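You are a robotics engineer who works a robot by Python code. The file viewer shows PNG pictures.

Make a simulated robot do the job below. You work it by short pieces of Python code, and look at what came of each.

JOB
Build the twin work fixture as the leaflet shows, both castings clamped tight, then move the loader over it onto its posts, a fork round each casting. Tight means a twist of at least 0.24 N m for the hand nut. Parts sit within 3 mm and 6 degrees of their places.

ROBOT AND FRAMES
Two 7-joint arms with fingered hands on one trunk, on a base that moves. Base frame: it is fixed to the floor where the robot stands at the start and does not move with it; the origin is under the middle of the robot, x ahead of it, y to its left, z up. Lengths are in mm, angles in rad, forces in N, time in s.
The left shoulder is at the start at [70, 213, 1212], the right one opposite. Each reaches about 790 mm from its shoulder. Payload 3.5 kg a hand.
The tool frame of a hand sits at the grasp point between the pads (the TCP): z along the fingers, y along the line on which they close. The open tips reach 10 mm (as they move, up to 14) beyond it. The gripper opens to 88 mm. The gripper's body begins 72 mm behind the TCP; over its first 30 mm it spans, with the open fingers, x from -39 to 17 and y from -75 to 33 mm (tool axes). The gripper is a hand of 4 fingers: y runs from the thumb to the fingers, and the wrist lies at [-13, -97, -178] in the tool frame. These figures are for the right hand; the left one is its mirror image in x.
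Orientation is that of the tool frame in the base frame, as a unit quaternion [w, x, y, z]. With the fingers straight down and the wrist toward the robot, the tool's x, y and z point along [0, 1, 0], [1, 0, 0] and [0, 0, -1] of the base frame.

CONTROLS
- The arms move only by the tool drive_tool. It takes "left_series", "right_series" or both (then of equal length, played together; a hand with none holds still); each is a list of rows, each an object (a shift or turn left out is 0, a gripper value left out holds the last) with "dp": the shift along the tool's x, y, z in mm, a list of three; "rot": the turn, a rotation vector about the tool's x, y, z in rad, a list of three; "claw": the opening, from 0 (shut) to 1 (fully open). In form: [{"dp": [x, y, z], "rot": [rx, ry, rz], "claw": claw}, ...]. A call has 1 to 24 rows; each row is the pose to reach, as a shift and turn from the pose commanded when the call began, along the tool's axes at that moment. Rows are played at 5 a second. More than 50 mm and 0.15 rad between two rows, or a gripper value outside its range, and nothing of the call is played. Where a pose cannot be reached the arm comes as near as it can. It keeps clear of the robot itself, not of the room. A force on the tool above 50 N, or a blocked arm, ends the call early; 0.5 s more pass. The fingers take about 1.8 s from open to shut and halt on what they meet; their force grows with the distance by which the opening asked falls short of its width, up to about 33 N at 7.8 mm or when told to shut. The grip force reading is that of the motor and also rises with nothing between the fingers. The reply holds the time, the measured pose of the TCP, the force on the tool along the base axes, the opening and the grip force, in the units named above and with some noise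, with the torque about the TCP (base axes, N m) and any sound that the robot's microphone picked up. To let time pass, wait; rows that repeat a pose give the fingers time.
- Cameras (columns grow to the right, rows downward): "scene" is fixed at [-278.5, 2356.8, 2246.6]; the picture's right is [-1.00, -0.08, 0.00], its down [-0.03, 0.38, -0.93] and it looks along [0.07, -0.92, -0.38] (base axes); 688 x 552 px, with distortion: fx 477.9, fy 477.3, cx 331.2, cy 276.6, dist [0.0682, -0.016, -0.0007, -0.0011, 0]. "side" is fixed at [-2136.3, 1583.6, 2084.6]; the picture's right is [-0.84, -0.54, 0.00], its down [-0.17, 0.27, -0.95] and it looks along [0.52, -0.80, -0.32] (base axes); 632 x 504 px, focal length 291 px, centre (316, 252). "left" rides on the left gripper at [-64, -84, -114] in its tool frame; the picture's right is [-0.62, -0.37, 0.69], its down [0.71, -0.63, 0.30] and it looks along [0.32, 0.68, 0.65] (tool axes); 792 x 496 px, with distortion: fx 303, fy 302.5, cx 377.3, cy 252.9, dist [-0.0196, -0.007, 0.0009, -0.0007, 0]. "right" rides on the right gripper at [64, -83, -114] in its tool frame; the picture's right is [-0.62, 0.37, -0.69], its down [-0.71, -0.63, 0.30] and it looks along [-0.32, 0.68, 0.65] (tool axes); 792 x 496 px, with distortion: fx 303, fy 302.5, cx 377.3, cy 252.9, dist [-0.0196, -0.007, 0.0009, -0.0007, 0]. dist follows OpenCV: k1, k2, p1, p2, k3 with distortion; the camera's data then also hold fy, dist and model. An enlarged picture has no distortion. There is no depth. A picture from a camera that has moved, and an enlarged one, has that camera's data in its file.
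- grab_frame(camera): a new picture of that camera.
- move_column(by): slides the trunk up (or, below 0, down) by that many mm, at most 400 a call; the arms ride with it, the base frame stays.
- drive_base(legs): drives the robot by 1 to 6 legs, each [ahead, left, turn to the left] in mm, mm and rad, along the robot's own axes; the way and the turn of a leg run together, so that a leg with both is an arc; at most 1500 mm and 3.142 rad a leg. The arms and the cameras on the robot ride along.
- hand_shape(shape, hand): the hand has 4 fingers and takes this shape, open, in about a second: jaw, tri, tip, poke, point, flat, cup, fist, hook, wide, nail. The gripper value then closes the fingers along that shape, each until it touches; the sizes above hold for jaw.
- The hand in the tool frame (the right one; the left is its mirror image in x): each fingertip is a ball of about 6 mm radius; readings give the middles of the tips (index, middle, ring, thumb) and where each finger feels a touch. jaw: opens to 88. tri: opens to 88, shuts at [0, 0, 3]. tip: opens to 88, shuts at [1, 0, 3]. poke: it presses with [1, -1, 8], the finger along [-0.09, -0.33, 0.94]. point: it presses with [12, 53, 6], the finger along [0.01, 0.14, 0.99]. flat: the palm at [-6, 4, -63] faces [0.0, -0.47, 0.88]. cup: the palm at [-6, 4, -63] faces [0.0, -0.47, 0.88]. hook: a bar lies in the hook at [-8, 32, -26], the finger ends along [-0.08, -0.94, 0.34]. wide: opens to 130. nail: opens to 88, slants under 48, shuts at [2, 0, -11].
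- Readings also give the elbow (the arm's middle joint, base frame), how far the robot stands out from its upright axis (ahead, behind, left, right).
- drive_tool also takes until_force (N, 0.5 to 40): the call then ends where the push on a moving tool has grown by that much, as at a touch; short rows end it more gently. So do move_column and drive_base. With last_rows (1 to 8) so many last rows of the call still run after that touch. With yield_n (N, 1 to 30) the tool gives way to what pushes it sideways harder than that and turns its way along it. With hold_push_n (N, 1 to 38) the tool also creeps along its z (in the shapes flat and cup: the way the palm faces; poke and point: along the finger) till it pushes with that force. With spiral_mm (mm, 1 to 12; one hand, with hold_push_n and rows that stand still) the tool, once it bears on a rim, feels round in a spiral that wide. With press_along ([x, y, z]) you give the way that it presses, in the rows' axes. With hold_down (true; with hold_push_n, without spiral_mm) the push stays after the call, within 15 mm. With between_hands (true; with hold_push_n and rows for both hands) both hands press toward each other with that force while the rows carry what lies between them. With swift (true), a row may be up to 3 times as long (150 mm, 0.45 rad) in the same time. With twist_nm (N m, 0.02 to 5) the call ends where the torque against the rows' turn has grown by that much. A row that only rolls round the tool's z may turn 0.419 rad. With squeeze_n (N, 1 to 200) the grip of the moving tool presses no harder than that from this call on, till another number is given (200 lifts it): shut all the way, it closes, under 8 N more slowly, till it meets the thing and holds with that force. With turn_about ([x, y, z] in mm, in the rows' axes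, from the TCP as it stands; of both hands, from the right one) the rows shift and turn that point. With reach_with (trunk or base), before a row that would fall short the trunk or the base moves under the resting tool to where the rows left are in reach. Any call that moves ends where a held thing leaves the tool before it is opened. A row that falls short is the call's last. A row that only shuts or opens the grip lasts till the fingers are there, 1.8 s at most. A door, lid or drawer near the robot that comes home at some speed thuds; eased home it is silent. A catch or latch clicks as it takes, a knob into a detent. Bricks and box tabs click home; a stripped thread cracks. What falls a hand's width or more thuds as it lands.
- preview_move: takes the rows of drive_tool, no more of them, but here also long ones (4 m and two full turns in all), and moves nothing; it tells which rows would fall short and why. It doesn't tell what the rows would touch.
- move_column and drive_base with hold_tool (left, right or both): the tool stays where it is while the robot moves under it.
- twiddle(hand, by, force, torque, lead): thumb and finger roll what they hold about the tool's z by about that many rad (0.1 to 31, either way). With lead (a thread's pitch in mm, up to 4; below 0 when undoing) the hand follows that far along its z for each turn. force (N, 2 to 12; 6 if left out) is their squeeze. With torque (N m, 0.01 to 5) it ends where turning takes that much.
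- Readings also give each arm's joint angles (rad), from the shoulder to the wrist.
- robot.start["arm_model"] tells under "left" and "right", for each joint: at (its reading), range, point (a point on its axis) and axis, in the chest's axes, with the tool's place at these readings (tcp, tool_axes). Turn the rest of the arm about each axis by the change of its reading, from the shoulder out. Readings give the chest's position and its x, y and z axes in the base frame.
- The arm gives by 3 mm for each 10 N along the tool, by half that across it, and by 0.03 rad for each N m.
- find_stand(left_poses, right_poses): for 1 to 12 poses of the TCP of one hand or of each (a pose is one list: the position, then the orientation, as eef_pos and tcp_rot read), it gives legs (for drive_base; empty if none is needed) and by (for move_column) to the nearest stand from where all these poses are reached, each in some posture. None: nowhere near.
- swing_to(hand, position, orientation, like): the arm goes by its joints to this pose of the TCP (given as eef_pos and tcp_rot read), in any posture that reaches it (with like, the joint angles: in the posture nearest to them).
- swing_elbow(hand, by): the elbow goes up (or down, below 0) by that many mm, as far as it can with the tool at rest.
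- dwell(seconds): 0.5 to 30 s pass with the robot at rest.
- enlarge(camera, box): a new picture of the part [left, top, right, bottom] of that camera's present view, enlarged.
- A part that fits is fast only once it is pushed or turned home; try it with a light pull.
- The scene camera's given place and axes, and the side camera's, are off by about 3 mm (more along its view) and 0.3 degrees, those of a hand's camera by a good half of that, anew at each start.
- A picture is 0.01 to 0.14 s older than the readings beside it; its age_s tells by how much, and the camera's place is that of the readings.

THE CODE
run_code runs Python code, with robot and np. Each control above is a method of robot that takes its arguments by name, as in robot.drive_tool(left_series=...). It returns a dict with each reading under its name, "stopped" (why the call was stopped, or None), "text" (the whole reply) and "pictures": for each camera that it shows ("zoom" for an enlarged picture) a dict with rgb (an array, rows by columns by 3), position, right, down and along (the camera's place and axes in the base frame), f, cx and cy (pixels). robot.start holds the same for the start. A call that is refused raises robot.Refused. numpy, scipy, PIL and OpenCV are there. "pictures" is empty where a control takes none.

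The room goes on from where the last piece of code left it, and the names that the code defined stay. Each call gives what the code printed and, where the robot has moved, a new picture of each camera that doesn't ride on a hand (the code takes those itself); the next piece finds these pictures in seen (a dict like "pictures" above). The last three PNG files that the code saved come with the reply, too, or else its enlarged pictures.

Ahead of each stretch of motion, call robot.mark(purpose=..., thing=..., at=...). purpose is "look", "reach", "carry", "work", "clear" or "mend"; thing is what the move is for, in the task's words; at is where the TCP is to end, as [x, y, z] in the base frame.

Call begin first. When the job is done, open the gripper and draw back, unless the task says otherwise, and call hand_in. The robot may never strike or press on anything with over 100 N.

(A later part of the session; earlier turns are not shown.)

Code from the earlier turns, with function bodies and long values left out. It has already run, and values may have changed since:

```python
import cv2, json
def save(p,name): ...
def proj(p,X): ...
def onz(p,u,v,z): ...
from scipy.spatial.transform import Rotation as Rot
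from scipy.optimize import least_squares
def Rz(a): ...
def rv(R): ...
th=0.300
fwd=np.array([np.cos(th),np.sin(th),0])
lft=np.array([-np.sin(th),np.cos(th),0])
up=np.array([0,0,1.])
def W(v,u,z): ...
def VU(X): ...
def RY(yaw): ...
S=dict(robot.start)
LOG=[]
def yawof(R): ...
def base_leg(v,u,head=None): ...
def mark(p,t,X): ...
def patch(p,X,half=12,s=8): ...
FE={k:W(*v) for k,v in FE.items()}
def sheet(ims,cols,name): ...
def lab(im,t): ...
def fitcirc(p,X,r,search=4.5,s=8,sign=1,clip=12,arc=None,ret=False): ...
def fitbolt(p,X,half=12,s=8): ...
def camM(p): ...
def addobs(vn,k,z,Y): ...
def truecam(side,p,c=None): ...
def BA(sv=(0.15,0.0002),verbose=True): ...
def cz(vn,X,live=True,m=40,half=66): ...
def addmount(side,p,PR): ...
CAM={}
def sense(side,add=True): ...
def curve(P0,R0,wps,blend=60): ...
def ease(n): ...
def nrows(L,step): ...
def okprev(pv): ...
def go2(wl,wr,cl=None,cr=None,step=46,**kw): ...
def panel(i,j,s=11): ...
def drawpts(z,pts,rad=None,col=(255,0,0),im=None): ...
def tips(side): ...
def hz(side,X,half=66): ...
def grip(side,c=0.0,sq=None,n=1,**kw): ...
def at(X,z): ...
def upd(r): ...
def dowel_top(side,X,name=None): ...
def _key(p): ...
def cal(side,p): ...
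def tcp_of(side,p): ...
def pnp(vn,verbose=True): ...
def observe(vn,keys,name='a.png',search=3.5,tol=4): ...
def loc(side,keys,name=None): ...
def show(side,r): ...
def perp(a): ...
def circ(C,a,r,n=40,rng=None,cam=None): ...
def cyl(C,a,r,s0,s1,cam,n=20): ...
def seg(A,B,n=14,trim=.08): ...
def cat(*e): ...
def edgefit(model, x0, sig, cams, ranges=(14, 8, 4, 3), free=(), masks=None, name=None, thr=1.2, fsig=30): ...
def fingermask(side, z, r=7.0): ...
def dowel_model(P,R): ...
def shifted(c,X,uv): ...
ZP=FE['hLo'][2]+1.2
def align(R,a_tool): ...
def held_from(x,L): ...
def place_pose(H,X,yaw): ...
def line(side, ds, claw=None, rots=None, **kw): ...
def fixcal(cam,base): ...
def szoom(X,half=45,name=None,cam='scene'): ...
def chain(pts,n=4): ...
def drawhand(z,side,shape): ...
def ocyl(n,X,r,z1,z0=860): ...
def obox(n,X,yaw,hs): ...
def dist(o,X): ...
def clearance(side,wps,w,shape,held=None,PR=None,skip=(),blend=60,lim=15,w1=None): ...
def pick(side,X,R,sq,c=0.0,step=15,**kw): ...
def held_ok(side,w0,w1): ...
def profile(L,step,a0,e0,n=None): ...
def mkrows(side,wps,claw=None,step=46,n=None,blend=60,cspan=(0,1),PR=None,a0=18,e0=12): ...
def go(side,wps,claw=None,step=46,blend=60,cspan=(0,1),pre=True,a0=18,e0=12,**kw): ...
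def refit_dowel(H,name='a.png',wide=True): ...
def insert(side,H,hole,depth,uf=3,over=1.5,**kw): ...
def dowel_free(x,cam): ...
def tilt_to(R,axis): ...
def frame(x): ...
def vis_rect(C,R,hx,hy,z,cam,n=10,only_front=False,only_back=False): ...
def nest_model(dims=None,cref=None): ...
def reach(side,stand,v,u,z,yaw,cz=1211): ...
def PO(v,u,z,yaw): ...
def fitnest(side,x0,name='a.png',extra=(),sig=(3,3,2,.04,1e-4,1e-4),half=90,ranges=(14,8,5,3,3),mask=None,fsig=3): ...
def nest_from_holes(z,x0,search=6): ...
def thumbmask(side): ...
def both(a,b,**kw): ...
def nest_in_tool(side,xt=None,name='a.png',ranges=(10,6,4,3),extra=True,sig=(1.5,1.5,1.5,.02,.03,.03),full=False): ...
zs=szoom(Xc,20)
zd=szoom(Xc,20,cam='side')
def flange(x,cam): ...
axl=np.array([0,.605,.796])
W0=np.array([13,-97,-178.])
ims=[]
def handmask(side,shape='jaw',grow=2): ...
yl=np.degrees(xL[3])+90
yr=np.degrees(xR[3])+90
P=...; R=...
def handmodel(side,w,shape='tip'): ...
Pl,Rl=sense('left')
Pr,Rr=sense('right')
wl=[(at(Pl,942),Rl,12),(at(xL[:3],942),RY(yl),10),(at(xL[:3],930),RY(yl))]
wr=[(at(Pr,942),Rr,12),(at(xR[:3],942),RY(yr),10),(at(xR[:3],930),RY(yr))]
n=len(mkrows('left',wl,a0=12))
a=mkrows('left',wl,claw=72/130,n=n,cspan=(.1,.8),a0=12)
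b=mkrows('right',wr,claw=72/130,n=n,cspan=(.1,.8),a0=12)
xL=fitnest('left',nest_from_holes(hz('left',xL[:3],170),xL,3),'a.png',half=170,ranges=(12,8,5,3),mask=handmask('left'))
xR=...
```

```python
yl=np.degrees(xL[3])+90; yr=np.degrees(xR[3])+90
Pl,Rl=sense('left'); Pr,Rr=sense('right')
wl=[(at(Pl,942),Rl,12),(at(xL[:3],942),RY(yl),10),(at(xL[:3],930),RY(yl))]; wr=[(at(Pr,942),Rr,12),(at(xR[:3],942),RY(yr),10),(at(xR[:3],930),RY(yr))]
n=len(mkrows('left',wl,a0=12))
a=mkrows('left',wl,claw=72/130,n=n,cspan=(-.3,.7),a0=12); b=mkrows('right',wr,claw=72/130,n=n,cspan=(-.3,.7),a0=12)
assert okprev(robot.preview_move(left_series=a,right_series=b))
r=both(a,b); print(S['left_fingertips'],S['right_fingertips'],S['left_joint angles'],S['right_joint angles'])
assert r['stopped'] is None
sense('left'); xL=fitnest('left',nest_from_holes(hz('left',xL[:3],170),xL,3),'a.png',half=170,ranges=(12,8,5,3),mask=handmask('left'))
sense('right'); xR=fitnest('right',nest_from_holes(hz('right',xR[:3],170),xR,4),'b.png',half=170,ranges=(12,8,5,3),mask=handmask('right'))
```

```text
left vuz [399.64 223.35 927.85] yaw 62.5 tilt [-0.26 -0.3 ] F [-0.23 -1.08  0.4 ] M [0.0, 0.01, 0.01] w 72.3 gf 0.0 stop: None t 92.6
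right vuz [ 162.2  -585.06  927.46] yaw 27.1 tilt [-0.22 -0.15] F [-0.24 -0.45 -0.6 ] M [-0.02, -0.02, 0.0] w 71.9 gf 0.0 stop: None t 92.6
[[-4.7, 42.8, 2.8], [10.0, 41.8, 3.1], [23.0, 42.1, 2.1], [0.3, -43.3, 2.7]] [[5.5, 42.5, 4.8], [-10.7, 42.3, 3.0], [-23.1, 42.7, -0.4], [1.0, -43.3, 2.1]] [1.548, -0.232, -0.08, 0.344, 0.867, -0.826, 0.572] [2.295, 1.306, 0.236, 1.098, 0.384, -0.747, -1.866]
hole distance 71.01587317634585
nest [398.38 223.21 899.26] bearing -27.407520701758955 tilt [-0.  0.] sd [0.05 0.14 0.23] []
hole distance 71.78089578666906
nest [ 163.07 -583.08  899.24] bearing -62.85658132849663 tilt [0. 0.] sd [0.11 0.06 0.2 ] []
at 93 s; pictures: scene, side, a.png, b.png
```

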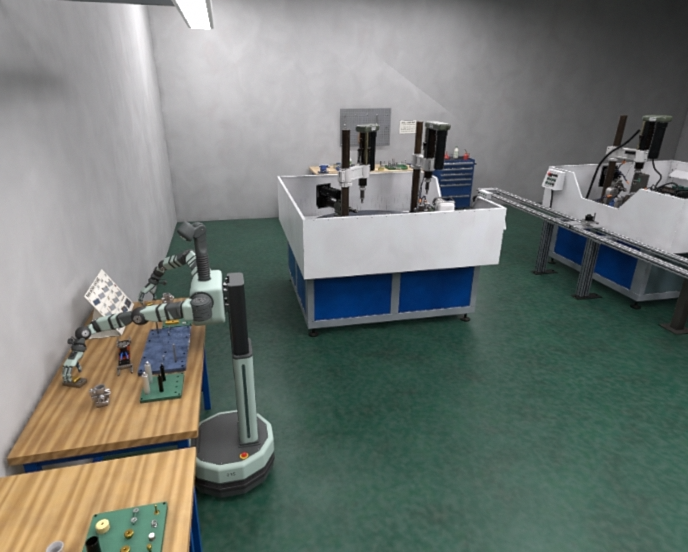

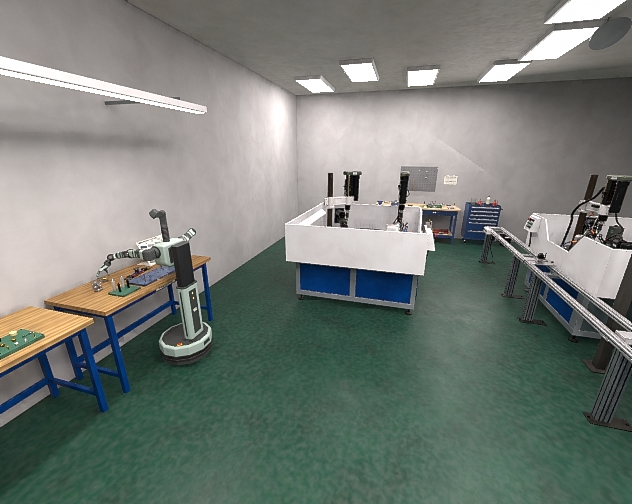

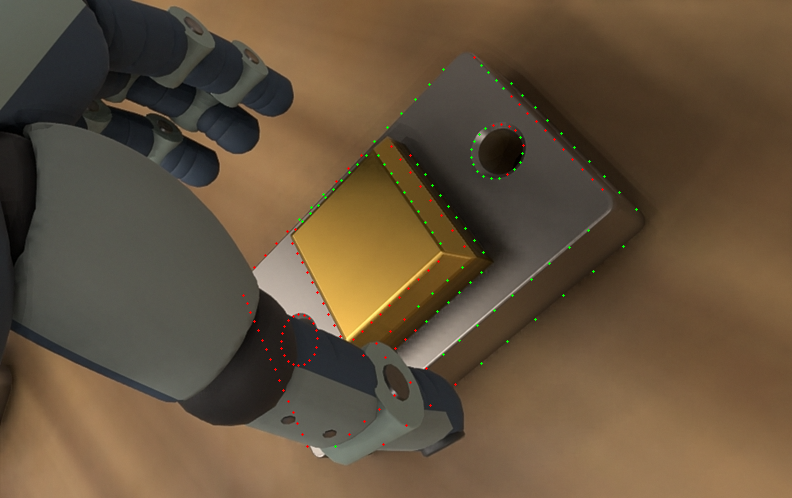

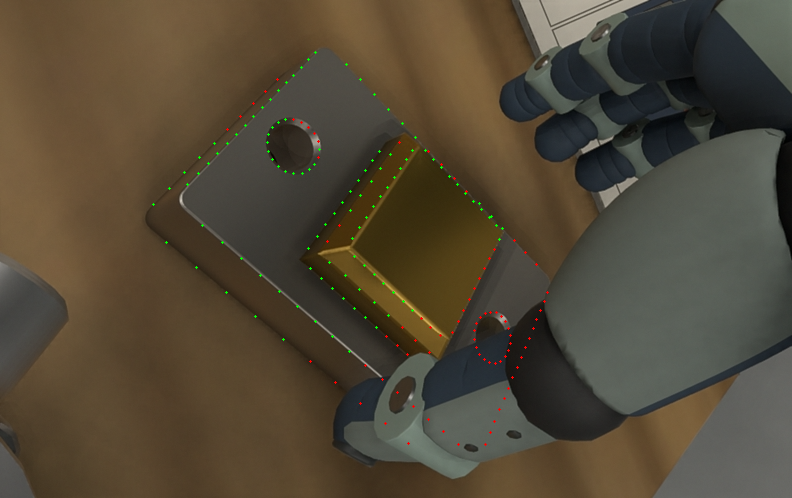

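```python
RR=RY(np.degrees(xR[3])+90); PR_=xR[:3]-RR@np.array([-3,0,-8.5])
mark('reach','nest',PR_)
rows=mkrows('right',[(PR_,RR)],claw=66/130,step=16,e0=6); rows.append(dict(rows[-1],claw=0.0))
r=upd(robot.drive_tool(right_series=rows,squeeze_n=200)); show('right',r); print(S['right_fingertips'])
mark('carry','nest',W(1,-169,914))
r=line('right',[[0,0,z] for z in(2,5,9,12)]); print(S['right_fingertips'])
NW=np.array([[1,0,0],[0,-1,0],[0,0,-1.]])
def nest_in_tool(side,xt,name='a.png',ranges=(10,6,4,3),extra=False,sig=(1.5,1.5,1.5,.02,.03,.03)):
    P,R=sense(side)
    C=P+R@xt[0]; Rn=R@xt[1]; zax=Rn[:,2]; tl=np.cross(up,zax); R0_=Rot.from_rotvec(-tl).as_matrix()@Rn
    x0=np.array([*C,np.arctan2(R0_[1,0],R0_[0,0])-th,tl[0],tl[1]])
    x=fitnest(side,x0,name,extra=[szoom(C,20)] if extra else [],sig=sig,half=190,ranges=ranges,mask=handmask(side))
    C,Rn=frame(x); out=(R.T@(C-P),R.T@Rn); print('in tool',out[0],'rot',np.degrees(rv(out[1]@NW.T))); return out
NR=nest_in_tool('right',(np.array([-3,0,-8.]),NW))
```

```text
right vuz [ 162.   -581.42  891.51] yaw 26.9 tilt [0.14 0.15] F [ 2.3 -2.7  0.2] M [-0.03, 0.01, 0.01] w 37.8 gf 33.6 stop: None t 96.0
    right_touch : [[6.7, 25.2, 2.6], [-9.3, 25.4, 3.3], [-22.9, 25.6, -0.2], [-0.3, -28.0, 3.5]]
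[[6.1, 27.2, 3.2], [-8.9, 29.3, 2.5], [-22.9, 28.6, 0.0], [0.3, -32.3, 2.5]]
right vuz [ 161.51 -579.47  902.15] yaw 27.0 tilt [0.16 0.39] F [ 0.26 -0.18 -7.8 ] M [0.04, 0.0, 0.0] w 37.7 gf 33.4 stop: None t 97.2
    right_touch : [[7.5, 26.1, 3.4], [-7.9, 25.4, 3.0], [-22.9, 25.8, 0.7], [1.8, -29.2, 2.2]]
[[7.3, 28.1, 2.6], [-8.4, 27.3, 2.7], [-22.9, 28.6, 0.0], [2.2, -31.8, 3.0]]
nest [ 161.7  -581.28  909.99] bearing 115.87057091141475 tilt [ 1.   -0.13] sd [0.11 0.06 0.17] []
in tool [-1.67 -0.62 -7.85] rot [-0.47  0.35  1.18]
at 97 s; pictures: scene, side, a.png
```

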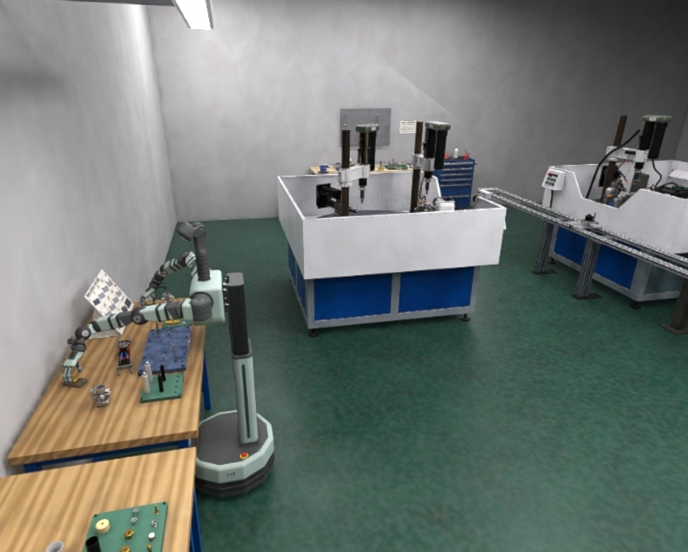

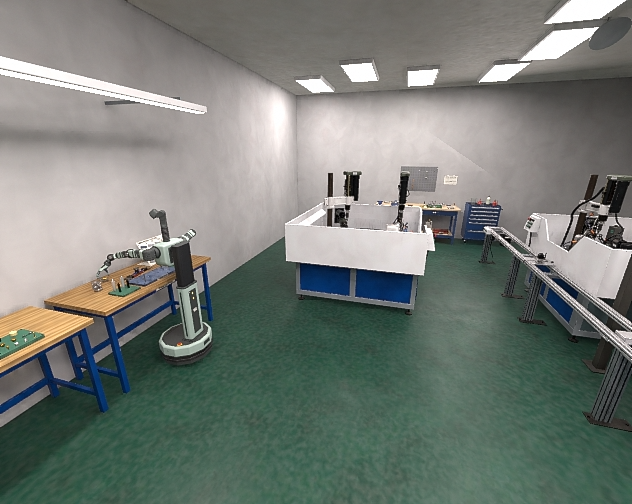

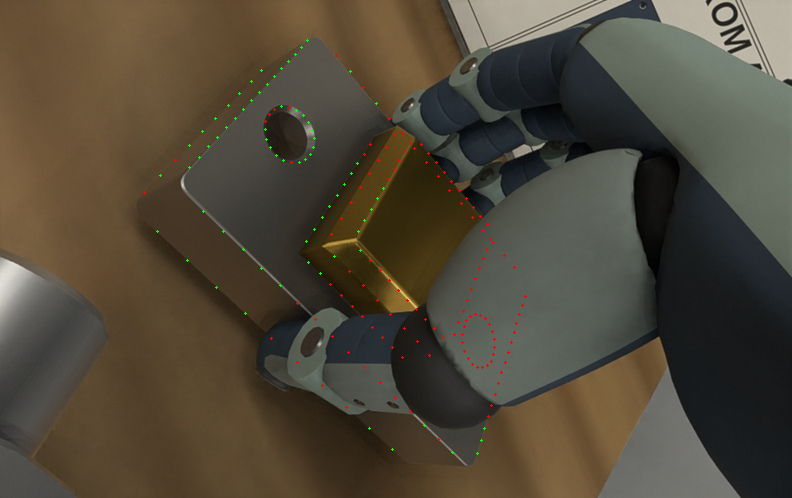

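```python
def Rx(a): return Rot.from_rotvec([np.radians(a),0,0]).as_matrix()
R0_=RY(np.degrees(xL[3])+90); RL=R0_@Rx(3); print('wrist shift in yaw frame',R0_.T@(RL@W0)-W0)
PL=xL[:3]-R0_@np.array([3,0,-6.8])
rows=mkrows('left',[(PL,RL)],claw=66/130,step=16,e0=6); rows.append(dict(rows[-1],claw=0.0))
pv=robot.preview_move(left_series=rows); print(pv['text'][:300]); assert okprev(pv)
mark('reach','nest',PL)
r=upd(robot.drive_tool(left_series=rows,squeeze_n=200)); show('left',r); print(S['left_fingertips'])
mark('carry','nest',W(4,167,916))
r=line('left',[[0,0,z] for z in(2,5,9,12)]); print(S['left_fingertips'],S['right_touch'],S['right_wrist_force'])
NL=nest_in_tool('left',(Rx(3).T@np.array([3,0,-6.3]),Rx(3).T@NW),'a.png')
NR2=nest_in_tool('right',NR,'b.png')
```

```text
wrist shift in yaw frame [-0.    9.45 -4.83]
every row is in reach
left fingertips at the last pose, as now bent (base frame): [[1129.0, 515.0, 889.0], [1115.0, 518.0, 889.0], [1101.0, 520.0, 891.0], [1109.0, 433.0, 893.0]]
left vuz [400.95 222.11 891.95] yaw 62.9 tilt [-1.2  -2.42] F [1.64 1.9  0.  ] M [0.1, -0.03, -0.04] w 38.6 gf 32.9 stop: None t 100.5
    left_touch : [[-5.4, 27.0, 2.8], [8.3, 26.5, 3.0], [23.5, 26.5, -0.2], [-0.2, -27.7, 3.2]]
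[[-4.9, 30.1, 2.8], [8.9, 30.4, 2.6], [23.1, 30.1, 0.1], [0.0, -29.7, 3.0]]
left vuz [399.31 221.82 903.92] yaw 62.7 tilt [-1.13 -2.42] F [-0.21 -0.35 -8.9 ] M [0.04, 0.01, -0.01] w 38.3 gf 33.2 stop: None t 102.4
    left_touch : [[-5.4, 26.8, 3.4], [8.7, 27.2, 2.7], [24.1, 25.6, -0.1], [-0.5, -27.8, 2.8]]
[[-4.9, 28.8, 2.5], [8.9, 30.4, 2.6], [23.1, 30.1, 0.1], [-1.3, -29.5, 3.9]] [[5.7, 25.4, 3.2], [-8.7, 24.8, 4.6], [-23.1, 25.3, -0.5], [1.3, -29.0, 3.0]] [-0.6, -0.2, -9.3]
nest [397.89 222.81 911.08] bearing 153.70261257036677 tilt [0.13 0.03] sd [0.05 0.11 0.2 ] []
in tool [ 1.7  -0.1  -7.17] rot [-2.8   0.13 -0.96]
nest [ 162.09 -582.5   910.18] bearing 116.5596024700684 tilt [0.99 0.15] sd [0.12 0.06 0.18] []
in tool [-2.49 -0.57 -7.85] rot [-0.39  0.51  0.34]
at 102 s; pictures: scene, side, a.png, b.png
```

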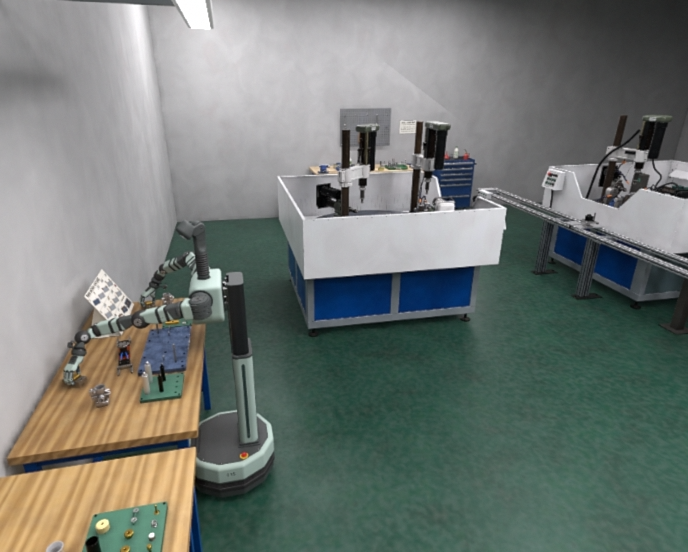

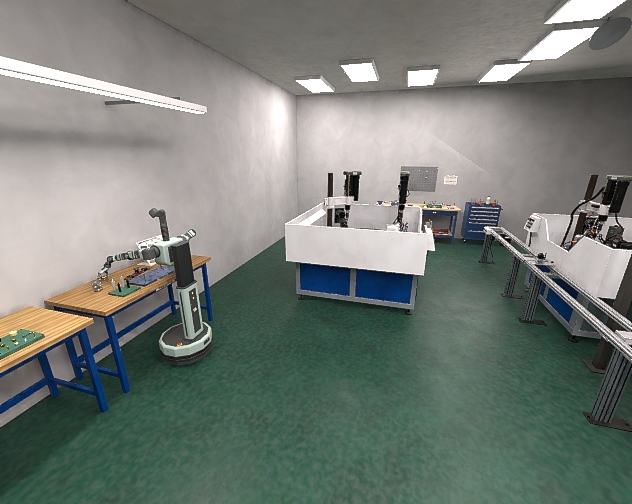

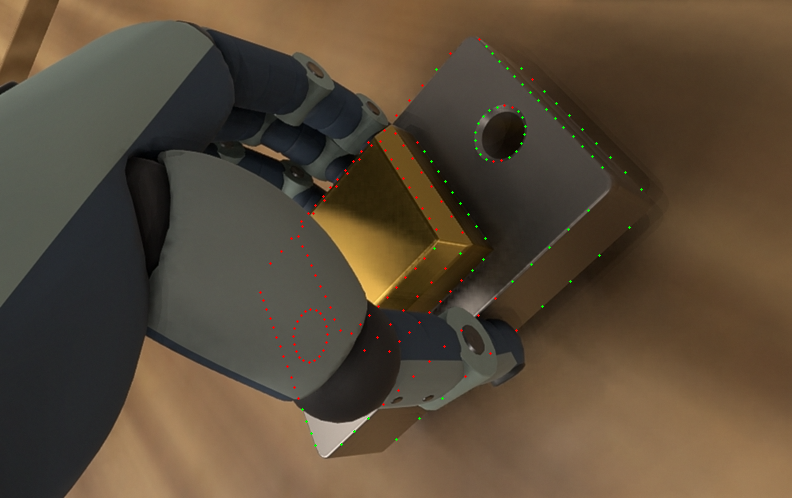

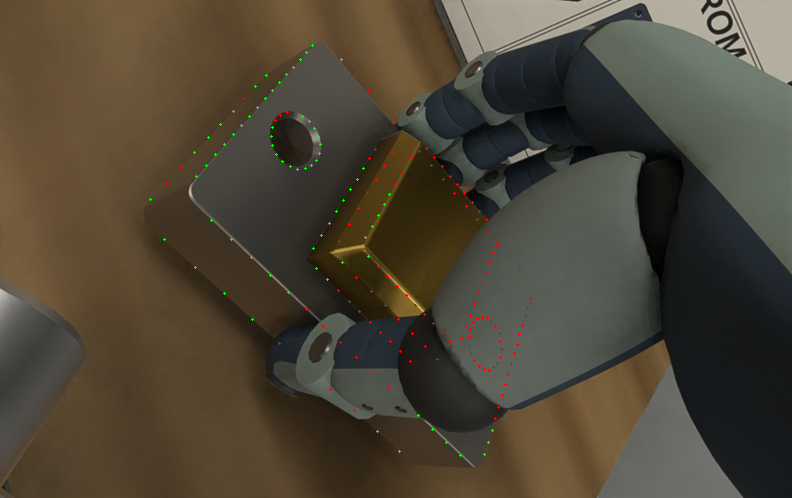

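```python
def nest_spheres(N):
    pts=[(sx*38,sy*18,-10,10) for sx in(-1,0,1) for sy in(-1,0,1)]
    return np.array([[*(N[0]+N[1]@np.array(p[:3])),p[3]] for p in pts])
PYAW=np.degrees(np.arctan2(*(VU(FE['hLo'])-VU(FE['hRo']))[[1,0]]))-90; print('plate yaw',PYAW)
def tool_for(N,C,bearing):
    R=Rz(th+np.radians(bearing))@N[1].T; return np.array(C)-R@N[0],R
NR=NR2
CL=at((FE['hLo']+FE['hLi'])/2,ZP+19.8); CR=at((FE['hRo']+FE['hRi'])/2,ZP+19.8)
PLf,RLf=tool_for(NL,CL,90+PYAW); PRf,RRf=tool_for(NR,CR,90+PYAW); print(VU(PLf),yawof(RLf),VU(PRf),yawof(RRf))
Pl,Rl=sense('left'); Pr,Rr=sense('right')
wl=[(at(Pl,965)-fwd*25,Rl,40),(W(170,171,985),RLf)]; wr=[(at(Pr,975)+lft*15,Rr,40),(W(165,-320,980),RRf)]
cl_=clearance('left',wl,54,'jaw',nest_spheres(NL),skip=('bench',)); cr_=clearance('right',wr,54,'jaw',nest_spheres(NR),skip=('bench',))
sh=W(-450,0,0)-W(-286.3,4.5,0)
cl2=clearance('left',[(wl[-1][0]+sh,RLf)],54,'jaw',nest_spheres(NL),PR=wl[-1],lim=25); cr2=clearance('right',[(wr[-1][0]+sh,RRf)],54,'jaw',nest_spheres(NR),PR=wr[-1],lim=25)
n=max(len(mkrows('left',wl,step=32,a0=6,e0=6)),len(mkrows('right',wr,step=32,a0=6,e0=6)))
a=mkrows('left',wl,step=32,a0=6,e0=6,n=n); b=mkrows('right',wr,step=32,a0=6,e0=6,n=n); pv=robot.preview_move(left_series=a,right_series=b); print(n,pv['text'][:200])
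assert min(cl_,cr_,cl2,cr2)>6 and okprev(pv)
r=both(a,b); assert r['stopped'] is None
print(S['left_joint angles'],S['right_joint angles'])
r=upd(robot.drive_base(legs=[base_leg(-450,0,0.297)])); show('left',r); show('right',r); print(VU(S['robot x, y, heading'][:2]+[0]))
NL=nest_in_tool('left',NL,'a.png'); NR=nest_in_tool('right',NR,'b.png'); sheet([CAM['left']['rgb'],CAM['right']['rgb']],2,'c.png')
```

```text
plate yaw -0.5419909443343158
[  3.87 165.31 914.92] -1.5032924335577924 [   1.52 -166.33  914.2 ] -0.19989881448974164
clearance {}
clearance {}
clearance {'studL': (17.7, '100%', [-3, -33, -15])}
clearance {}
17 every row is in reach
left fingertips at the last pose, as now bent (base frame): [[941.0, 362.0, 982.0], [938.0, 375.0, 982.0], [935.0, 389.0, 985.0], [884.0, 349.0, 985.0]]
right fingertips at the l
left vuz [347.34 214.76 973.89] yaw 54.5 tilt [-1.33 -2.07] F [-0.29  0.09 -0.2 ] M [0.0, 0.02, -0.02] w 7.8 gf 0.1 stop: stopped in row 7 (left hand): the held thing left the tool; the commanded pose is now the measured one t 104.1
    stopped in row 7 (left hand) : the held thing left the tool; the commanded pose is now the measured one
right vuz [ 159.81 -555.05  966.75] yaw 26.0 tilt [0.07 0.19] F [ -0.27  -0.86 -10.1 ] M [0.03, -0.01, -0.02] w 36.1 gf 32.7 stop: stopped in row 7 (left hand): the held thing left the tool; the commanded pose is now the measured one t 104.1
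    right_touch : [[6.8, 27.7, 3.1], [-8.5, 27.2, 10.0], [-21.9, 17.5, 0.8], [0.4, -27.0, 3.2]]
    stopped in row 7 (left hand) : the held thing left the tool; the commanded pose is now the measured one
Traceback (most recent call last):
  File "code74", line 19, in <module>
    r=both(a,b); assert r['stopped'] is None
                        ^^^^^^^^^^^^^^^^^^^^
AssertionError
at 104 s; pictures: scene, side
```

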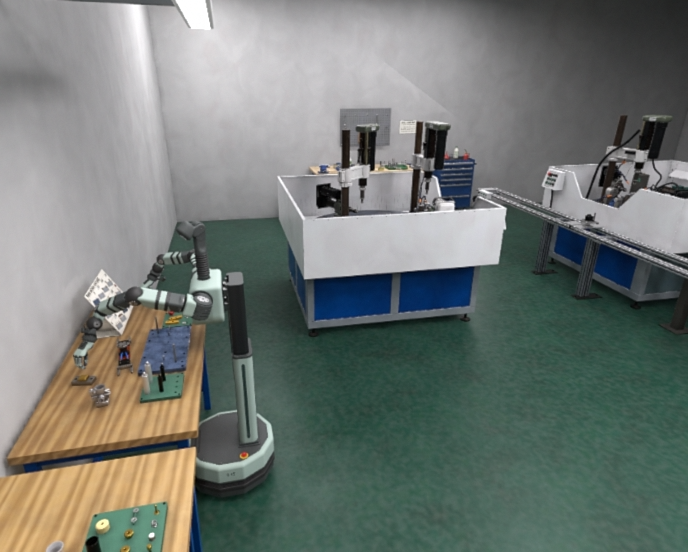

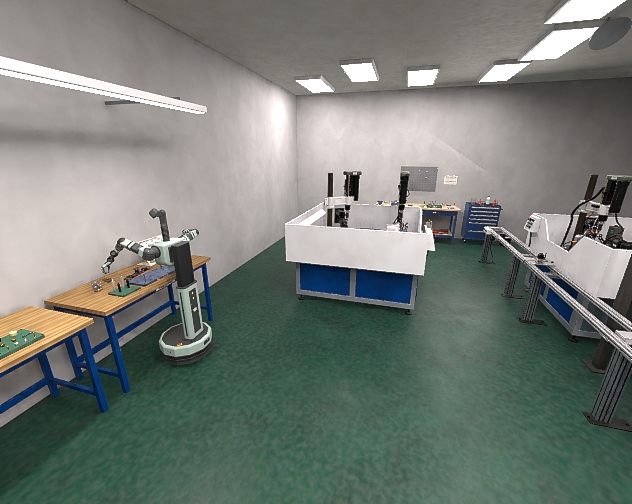

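```python
print(LOG[-1]['text'])
sense('left'); sense('right'); sheet([CAM['left']['rgb'],CAM['right']['rgb']],2,'a.png')
Pr,Rr=sense('right'); sheet([szoom(W(370,220,930),25)['rgb'],szoom(Pr,20)['rgb'],szoom(Pr,20,cam='side')['rgb']],3,'b.png')
save(hz('right',Pr,190),'c.png')
```

```text
clock: 104.1
left_eef_pos: [1069.6, 453.9, 974.3]
left_tcp_rot: [-0.003, 0.158, 0.987, -0.02]
left_wrist_force: [-0.3, 0.0, -0.2]
left_moment: [0.0, 0.02, -0.02]
left_grip_width: 7.8
left_finger_force: 0.1
left_shape: wide
left_fingertips: [[-4.9, 11.9, 3.2], [10.5, 11.3, 3.1], [23.7, 18.2, 0.0], [-0.2, -8.4, 3.3]]
left_joint angles: [1.967, 0.045, 0.571, 1.124, 1.087, -0.208, 0.424]
left_elbow: [800.7, 366.9, 1306.1]
right_eef_pos: [1119.7, -337.4, 964.8]
right_tcp_rot: [-0.003, 0.398, 0.917, 0.001]
right_wrist_force: [0.0, -0.9, -10.1]
right_moment: [0.03, -0.01, -0.02]
right_grip_width: 36.1
right_finger_force: 32.7
right_shape: wide
right_fingertips: [[6.6, 29.4, 4.1], [-8.8, 26.9, 3.7], [-23.0, 20.1, -1.1], [-0.2, -29.5, 3.4]]
right_touch: [[6.8, 27.7, 3.1], [-8.5, 27.2, 10.0], [-21.9, 17.5, 0.8], [0.4, -27.0, 3.2]]
right_joint angles: [2.539, 1.436, 0.389, 1.26, 0.82, -0.538, -2.049]
right_elbow: [790.9, -384.3, 1239.0]
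left joints allow a turn about the tool's z of: [2.443, -0.349]
right joints allow a turn about the tool's z of: [2.793, -1.047]
trunk travel left (down, up): [-777.0, 63.0]
robot x, y, heading: [526.2, 65.6, 0.295]
stands out: [669.0, 265.0, 275.0, 660.0]
chest position: [535.3, 60.1, 1213.6]
chest axes: [[0.9559, 0.2935, -0.0059], [-0.2935, 0.9559, 0.0046], [0.007, -0.0026, 1.0]]
stopped in row 7 (left hand): the held thing left the tool; the commanded pose is now the measured one
at 104 s; pictures: a.png, c.png
```

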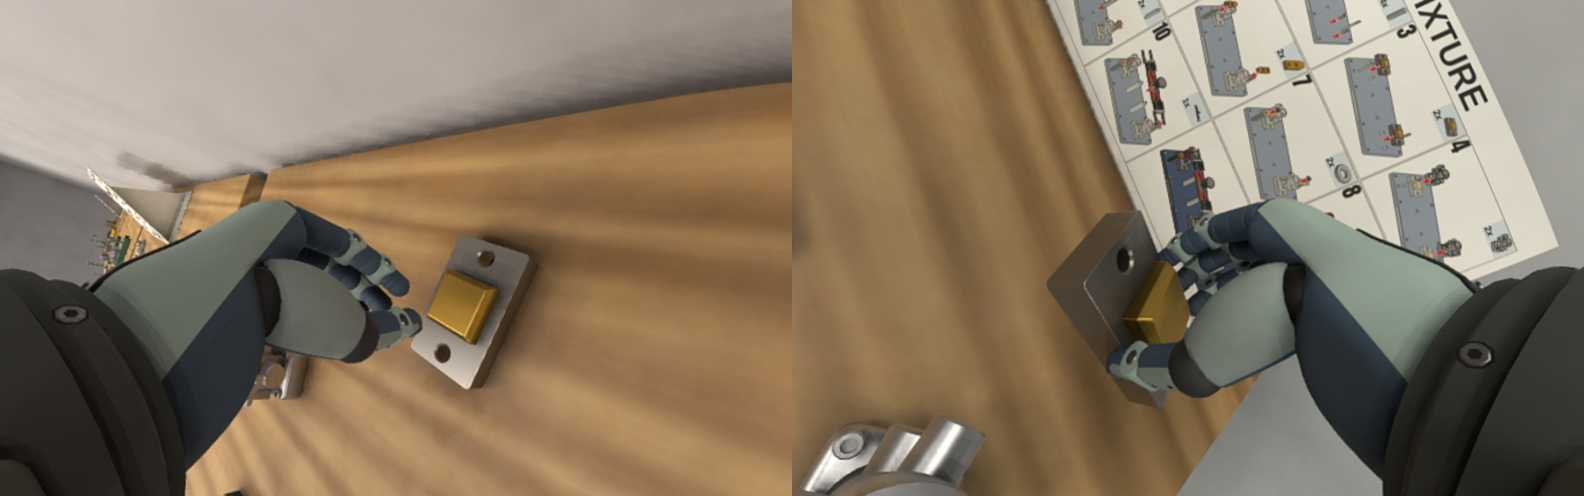

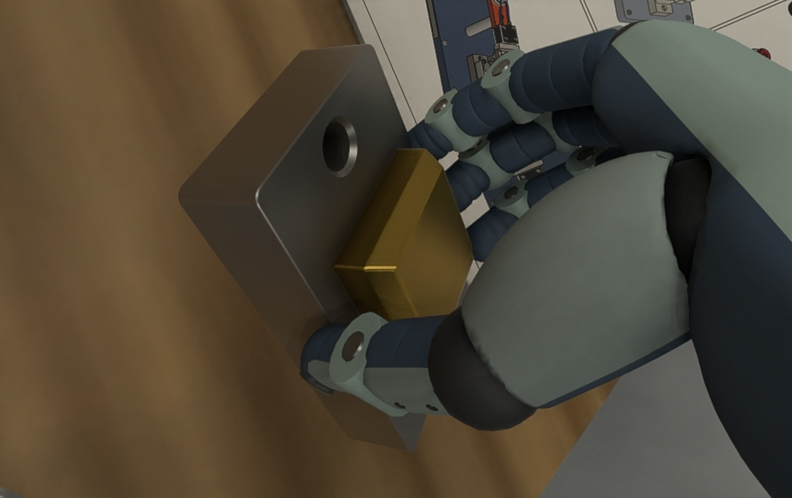

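```python
z=hz('right',Pr,190)
def Ry(a): return Rot.from_rotvec([0,np.radians(a),0]).as_matrix()
# corners picked in the picture: top near corner, its bottom, top far corner, its bottom, hole, boss base corner, boss top corner
obj=np.array([[47,27,0],[47,27,-19.8],[47,-27,0],[47,-27,-19.8],[36,0,0],[18.9,18.9,0],[16.4,16.4,12.7]])
px=np.array([[256,197],[178,193],[371,44],[303,51],[340,147],[333,267],[396,268]],float)
def res(x):
    Rn=Rr@Rot.from_rotvec(x[3:]).as_matrix()@NW; return (proj(z,Pr+Rr@x[:3]+obj@Rn.T)-px).ravel()
so=least_squares(res,np.array([-2,0,-5,0,.5,0.])); print(so.x[:3],np.degrees(so.x[3:]),res(so.x))
NRt=nest_in_tool('right',(so.x[:3],Rot.from_rotvec(so.x[3:]).as_matrix()@NW),'a.png',ranges=(5,4,3))
cs=np.array([[sx*47,sy*27,-19.8] for sx in(1,-1) for sy in(1,-1)]); print(VU(Pr+(NRt[0]+cs@NRt[1].T)@Rr.T))
print('contacts in nest frame',[(NRt[1].T@(np.array(t)-NRt[0])) for t in S['right_touch']])
```

```text
[-3.91  1.    6.45] [ 4.41 23.54  0.47] [ 1.25 -1.51 -1.76  2.14 -0.22 -0.69  0.89 -0.05  1.32  1.31  0.75 -1.06 -2.08 -0.13]
nest [ 162.09 -557.48  961.04] bearing 116.24883227986281 tilt [15.27 18.91] sd [0.16 0.09 0.21] []
in tool [-3.2   0.97  5.71] rot [ 3.43 23.95 -0.22]
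[[ 115.02 -524.19  963.65]
 [ 163.09 -499.78  960.69]
 [ 151.98 -601.64  925.29]
 [ 200.06 -577.23  922.34]]
contacts in nest frame [array([ 10.42, -26.69,  -0.1 ]), array([ -6.36, -26.34,  -0.22]), array([-14.96, -15.92,  13.04]), array([ 4.07, 28.01, -0.81])]
at 104 s; pictures: a.png
```

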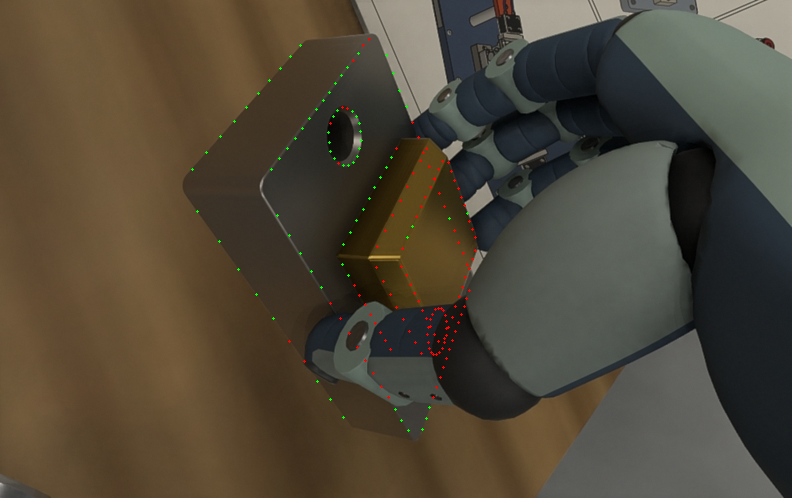

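```python
Cn=Pr+Rr@NRt[0]; Rn=Rr@NRt[1]; bear=np.degrees(np.arctan2(Rn[1,0],Rn[0,0])-th)
Pf,Rf=tool_for(NRt,at(Cn,897.5),bear)
Rm=Rot.from_rotvec(rv(Rf@Rr.T)*.15).as_matrix()@Rr
wps=[(Pr-[0,0,36],Rm,15),(Pf,Rf)]
clearance('right',wps,54,'jaw',skip=('bench',))
rows=mkrows('right',wps,step=11,a0=4,e0=2); print(len(rows)); assert okprev(robot.preview_move(right_series=rows))
mark('mend','nest',Pf)
r=upd(robot.drive_tool(right_series=rows)); show('right',r); print(S['right_fingertips'])
sense('right'); save(hz('right',Pf,190),'c.png')
```

```text
clearance {'castR': (13.3, '100%', [0, -65, -100])}
17
right vuz [ 158.55 -552.58  904.26] yaw 26.0 tilt [ 12.97 -19.86] F [-0.52  0.68 -6.4 ] M [-0.08, 0.06, -0.01] w 36.2 gf 33.2 stop: None t 108.0
    right_touch : [[5.0, 26.7, 1.9], [-9.1, 26.1, 10.3], [-21.5, 17.1, 1.6], [0.5, -27.2, 2.8]]
[[5.4, 29.7, 2.7], [-9.9, 26.5, 3.5], [-22.8, 20.0, -0.4], [0.5, -30.8, 3.1]]
at 108 s; pictures: scene, side, c.png
```

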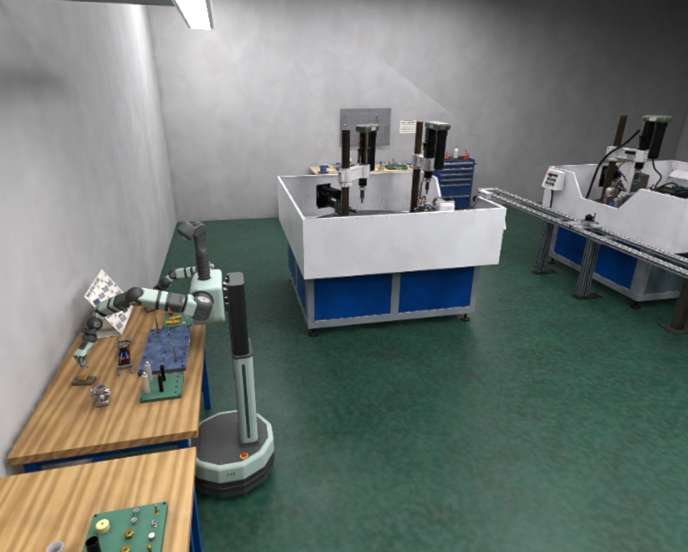

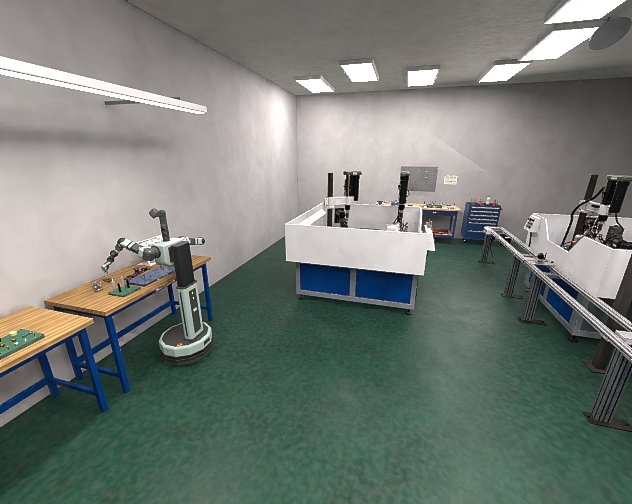

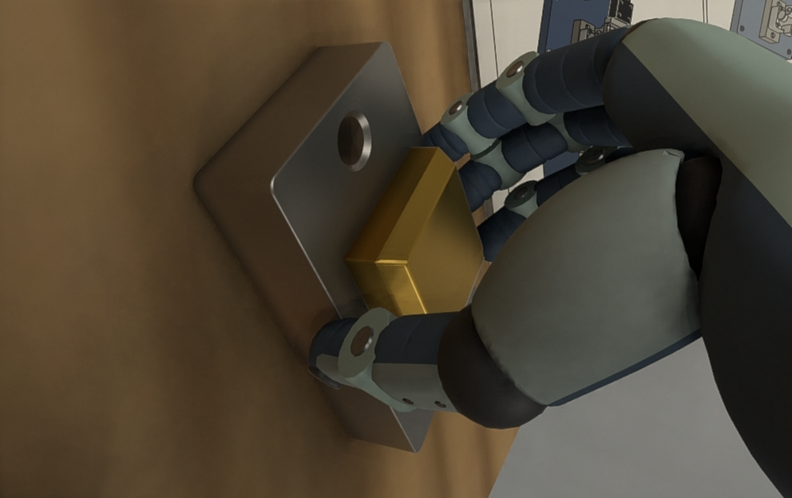

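```python
r=line('right',[[0,0,-2.5]])
r=upd(robot.hand_shape(shape='jaw',hand='right')); r=upd(robot.hand_shape(shape='jaw',hand='left')); show('right',r)
Pr,Rr=sense('right')
xR=fitnest('right',[*at(Cn,899.7),np.radians(bear),0,0],'a.png',half=190,ranges=(16,10,6,4,3),mask=handmask('right'))
sense('left'); pf=cal('left',CAM['left']); h1=onz(pf,486,258,899); h2=onz(pf,443,353,899); d=VU(h1)-VU(h2); print(np.linalg.norm(d))
x0=np.array([*at((h1+h2)/2,899.7),np.arctan2(d[1],d[0]),0,0])
xL=fitnest('left',nest_from_holes(hz('left',x0[:3],130),x0,3),'b.png',half=140,ranges=(8,5,3),mask=handmask('left'),extra=[szoom(x0[:3],20)])
```

```text
right vuz [ 159.43 -550.62  902.86] yaw 25.9 tilt [ 12.91 -19.92] F [-0.45  0.24 -2.3 ] M [-0.07, 0.08, -0.1] w 36.2 gf 33.6 stop: None t 108.6
    right_touch : [[5.5, 26.8, 3.3], [-10.1, 25.2, 10.6], [-21.7, 17.2, 1.2], [0.1, -27.1, 2.5]]
right vuz [ 159.57 -552.32  900.18] yaw 26.0 tilt [ 13.08 -19.73] F [ 0.   0.  -0.5] M [0.01, 0.01, 0.01] w 83.4 gf 0.0 stop: None t 110.5
nest [ 161.77 -555.42  900.53] bearing 113.93886902543615 tilt [-0. -0.] sd [0.24 0.08 0.16] []
72.9394821723896
hole distance 72.43638014636828
nest [360.59 219.89 900.32] bearing -11.518117644108878 tilt [-0.  0.] sd [0.04 0.09 0.18] [ 6.34 -1.34]
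at 113 s; pictures: scene, side, a.png, b.png
```

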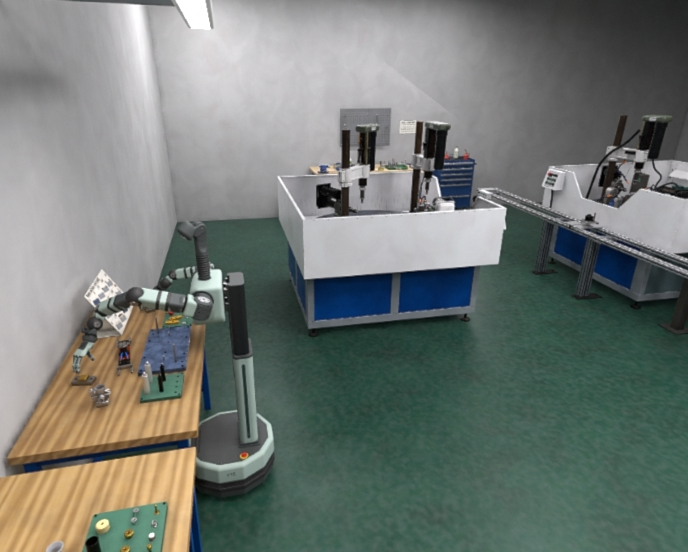

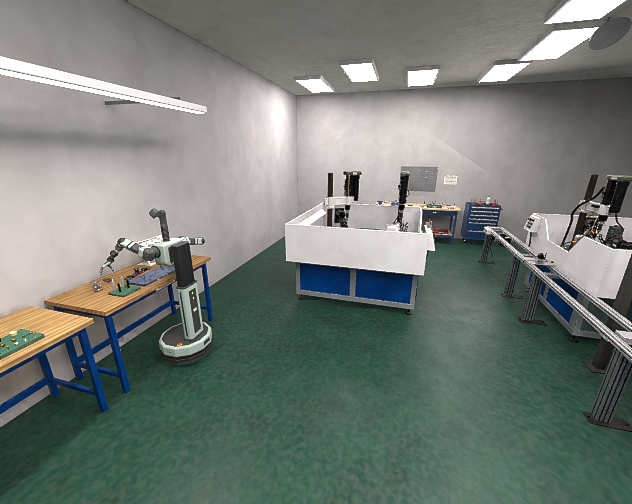

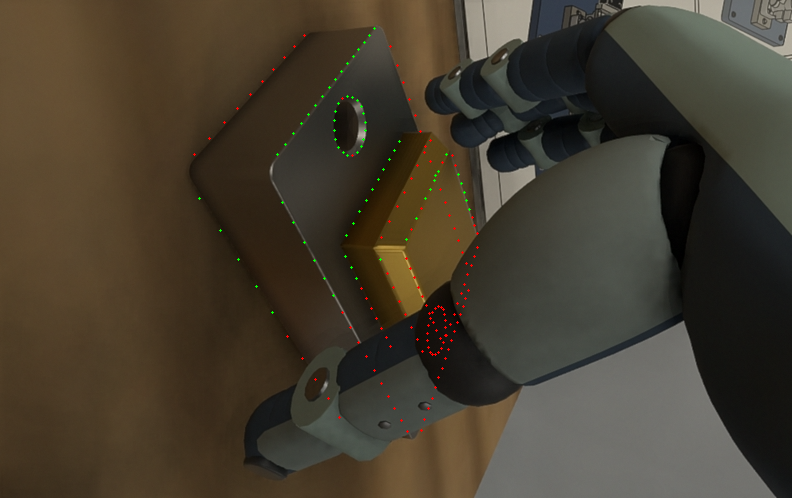

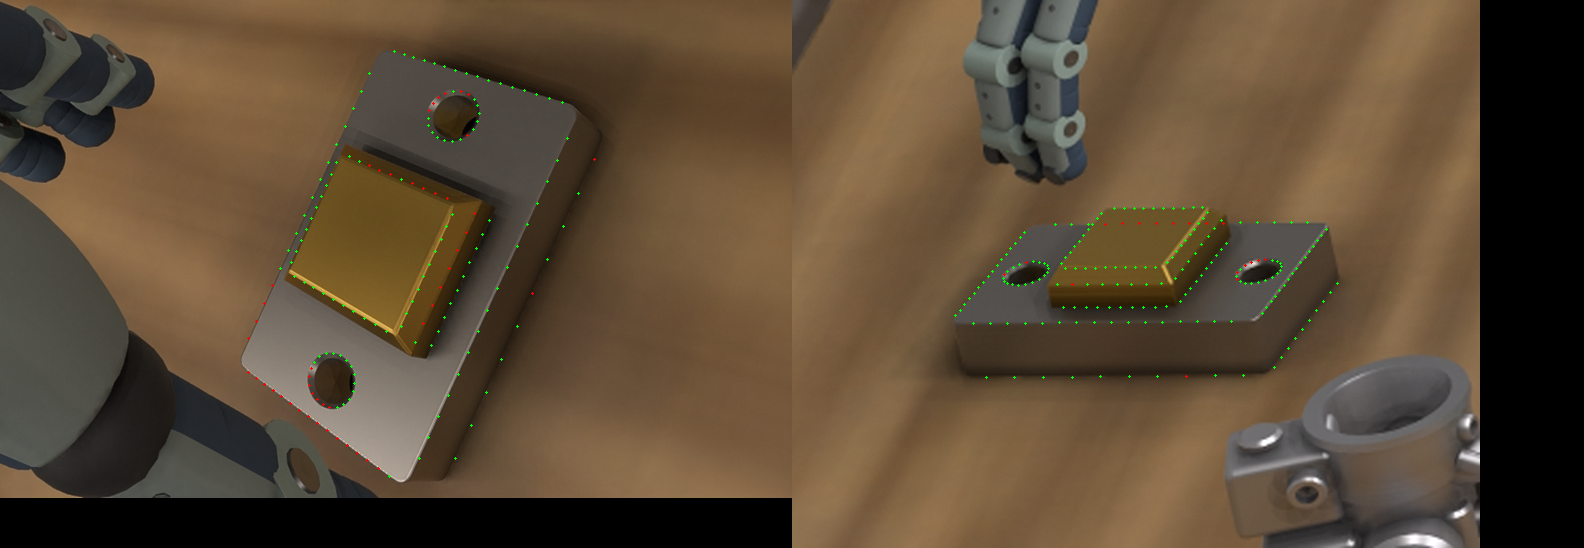

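```python
RR=RY(np.degrees(xR[3])-90); PR_=xR[:3]-RR@np.array([0,0,-3.5])
rows=mkrows('right',[(PR_,RR)],claw=66/88,step=35,a0=20,e0=10); rows.append(dict(rows[-1],claw=0.0))
r=upd(robot.drive_tool(right_series=rows,squeeze_n=200)); show('right',r); print(S['right_fingertips'])
N1=nest_in_tool('right',(np.array([0,0,-3.5]),NW),'a.png')
r=line('right',[[0,0,-z] for z in(3,6,9)],until_force=30); print(S['right_fingertips'])
N2=nest_in_tool('right',(N1[0]-[0,0,3],NW),'b.png',ranges=(16,10,6,4,3),sig=(1.5,1.5,3,.02,.01,.01))
```

```text
right vuz [ 160.06 -555.26  897.55] yaw 24.2 tilt [-0.11 -0.11] F [-2.4  -0.31  0.3 ] M [0.01, 0.01, 0.11] w 41.4 gf 32.9 stop: None t 118.3
    right_touch : [[4.6, 29.3, 3.7], [-9.0, 29.0, 3.2], [-22.8, 29.1, -0.2], [-0.3, -24.7, 2.8]]
[[4.1, 31.4, 3.9], [-9.4, 32.1, 3.0], [-23.6, 31.5, 0.1], [-0.6, -27.6, 3.5]]
nest [ 162.96 -554.96  899.88] bearing 113.79343552766736 tilt [0.41 0.15] sd [0.13 0.07 0.21] []
in tool [-0.94  2.73 -2.33] rot [-0.3   0.46  0.37]
right vuz [ 162.46 -554.3   895.19] yaw 24.2 tilt [ 0.43 -0.26] F [-4.41 -1.04 16.3 ] M [-0.12, 0.08, 0.05] w 40.2 gf 32.8 stop: None t 121.2
    right_touch : [[4.0, 28.1, 3.9], [-9.3, 28.4, 3.4], [-23.7, 27.5, -0.2], [-0.2, -25.7, 2.9]]
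[[4.0, 30.5, 3.9], [-8.3, 31.2, 2.9], [-23.1, 30.6, -0.4], [0.3, -29.0, 3.2]]
nest [ 164.54 -554.4   898.81] bearing 113.77501194739541 tilt [ 0.32 -0.03] sd [0.13 0.06 0.19] []
in tool [-0.86  1.73 -3.63] rot [0.05 0.62 0.43]
at 122 s; pictures: scene, side, a.png, b.png
```

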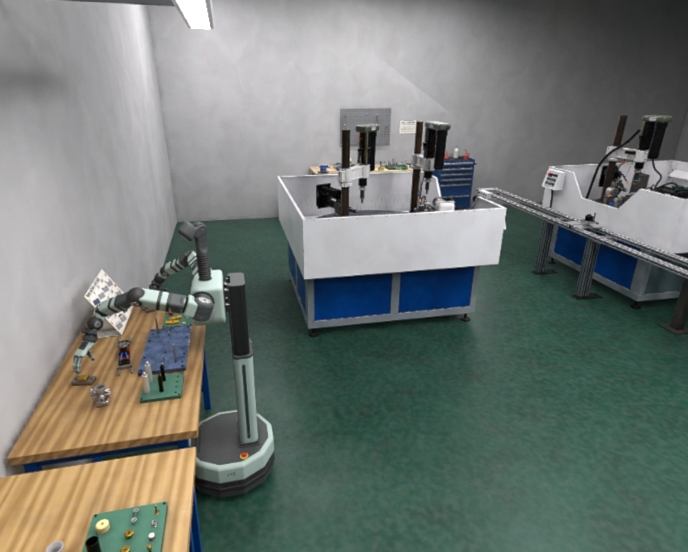

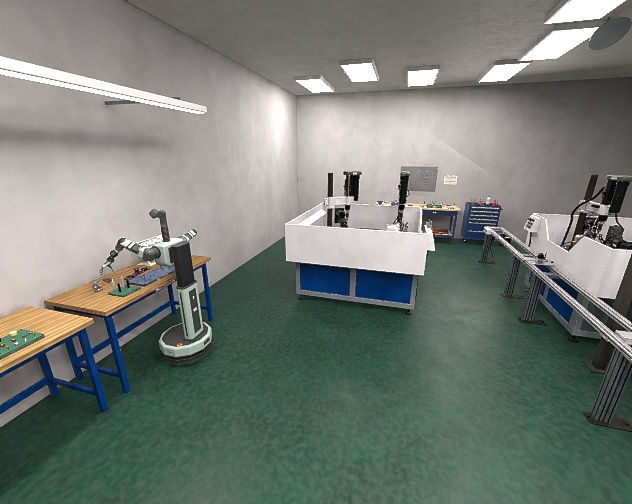

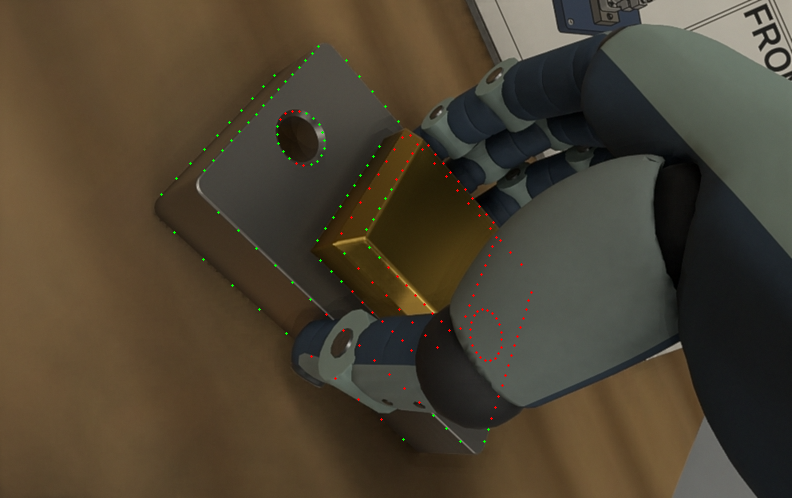

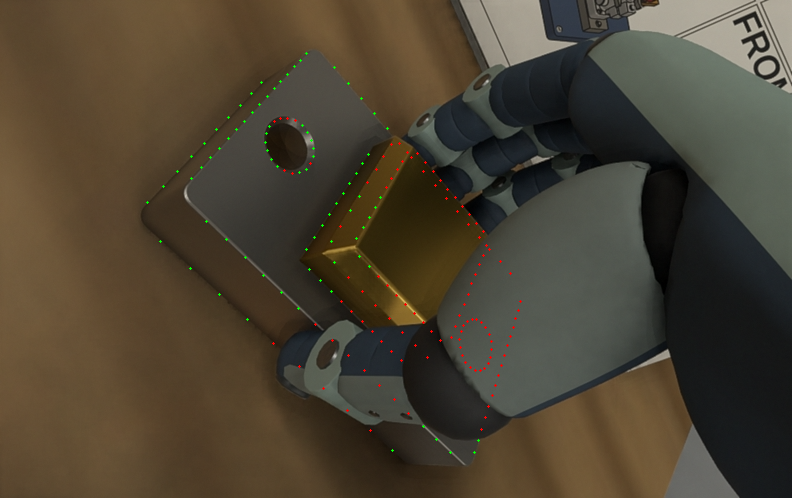

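```python
P,R=sense('right')
r=upd(robot.drive_tool(right_series=[{'dp':[0,1.2,-2.3],'claw':60/88},{'dp':[0,1.2,-2.3],'claw':61/88},{'dp':[0,1.2,-2.3],'claw':0.0}],squeeze_n=200)); show('right',r); print(S['right_fingertips'])
NR=nest_in_tool('right',(np.array([-.8,0,-8.5]),NW),'a.png',ranges=(16,10,6,4,3),sig=(1.5,1.5,2,.02,.01,.01))
```

```text
right vuz [ 160.64 -555.74  890.03] yaw 24.0 tilt [-0.12 -0.11] F [-0.12 -0.38  0.1 ] M [0.02, 0.01, 0.07] w 49.2 gf 33.0 stop: None t 126.2
    right_mean force : [0.39, 0.33, 0.21]
    right_touch : [[4.8, 28.4, 4.0], [-8.9, 27.9, 2.7], [-22.4, 27.2, 0.3], [0.1, -26.1, 3.2]]
[[5.0, 31.3, 3.9], [-8.3, 31.2, 2.9], [-22.8, 32.0, -0.2], [0.4, -29.5, 3.2]]
nest [ 163.6  -556.35  899.3 ] bearing 113.76209785821347 tilt [0.3  0.18] sd [0.13 0.07 0.18] []
in tool [-1.67  2.52 -9.38] rot [-0.22  0.38  0.26]
at 127 s; pictures: scene, side, a.png
```

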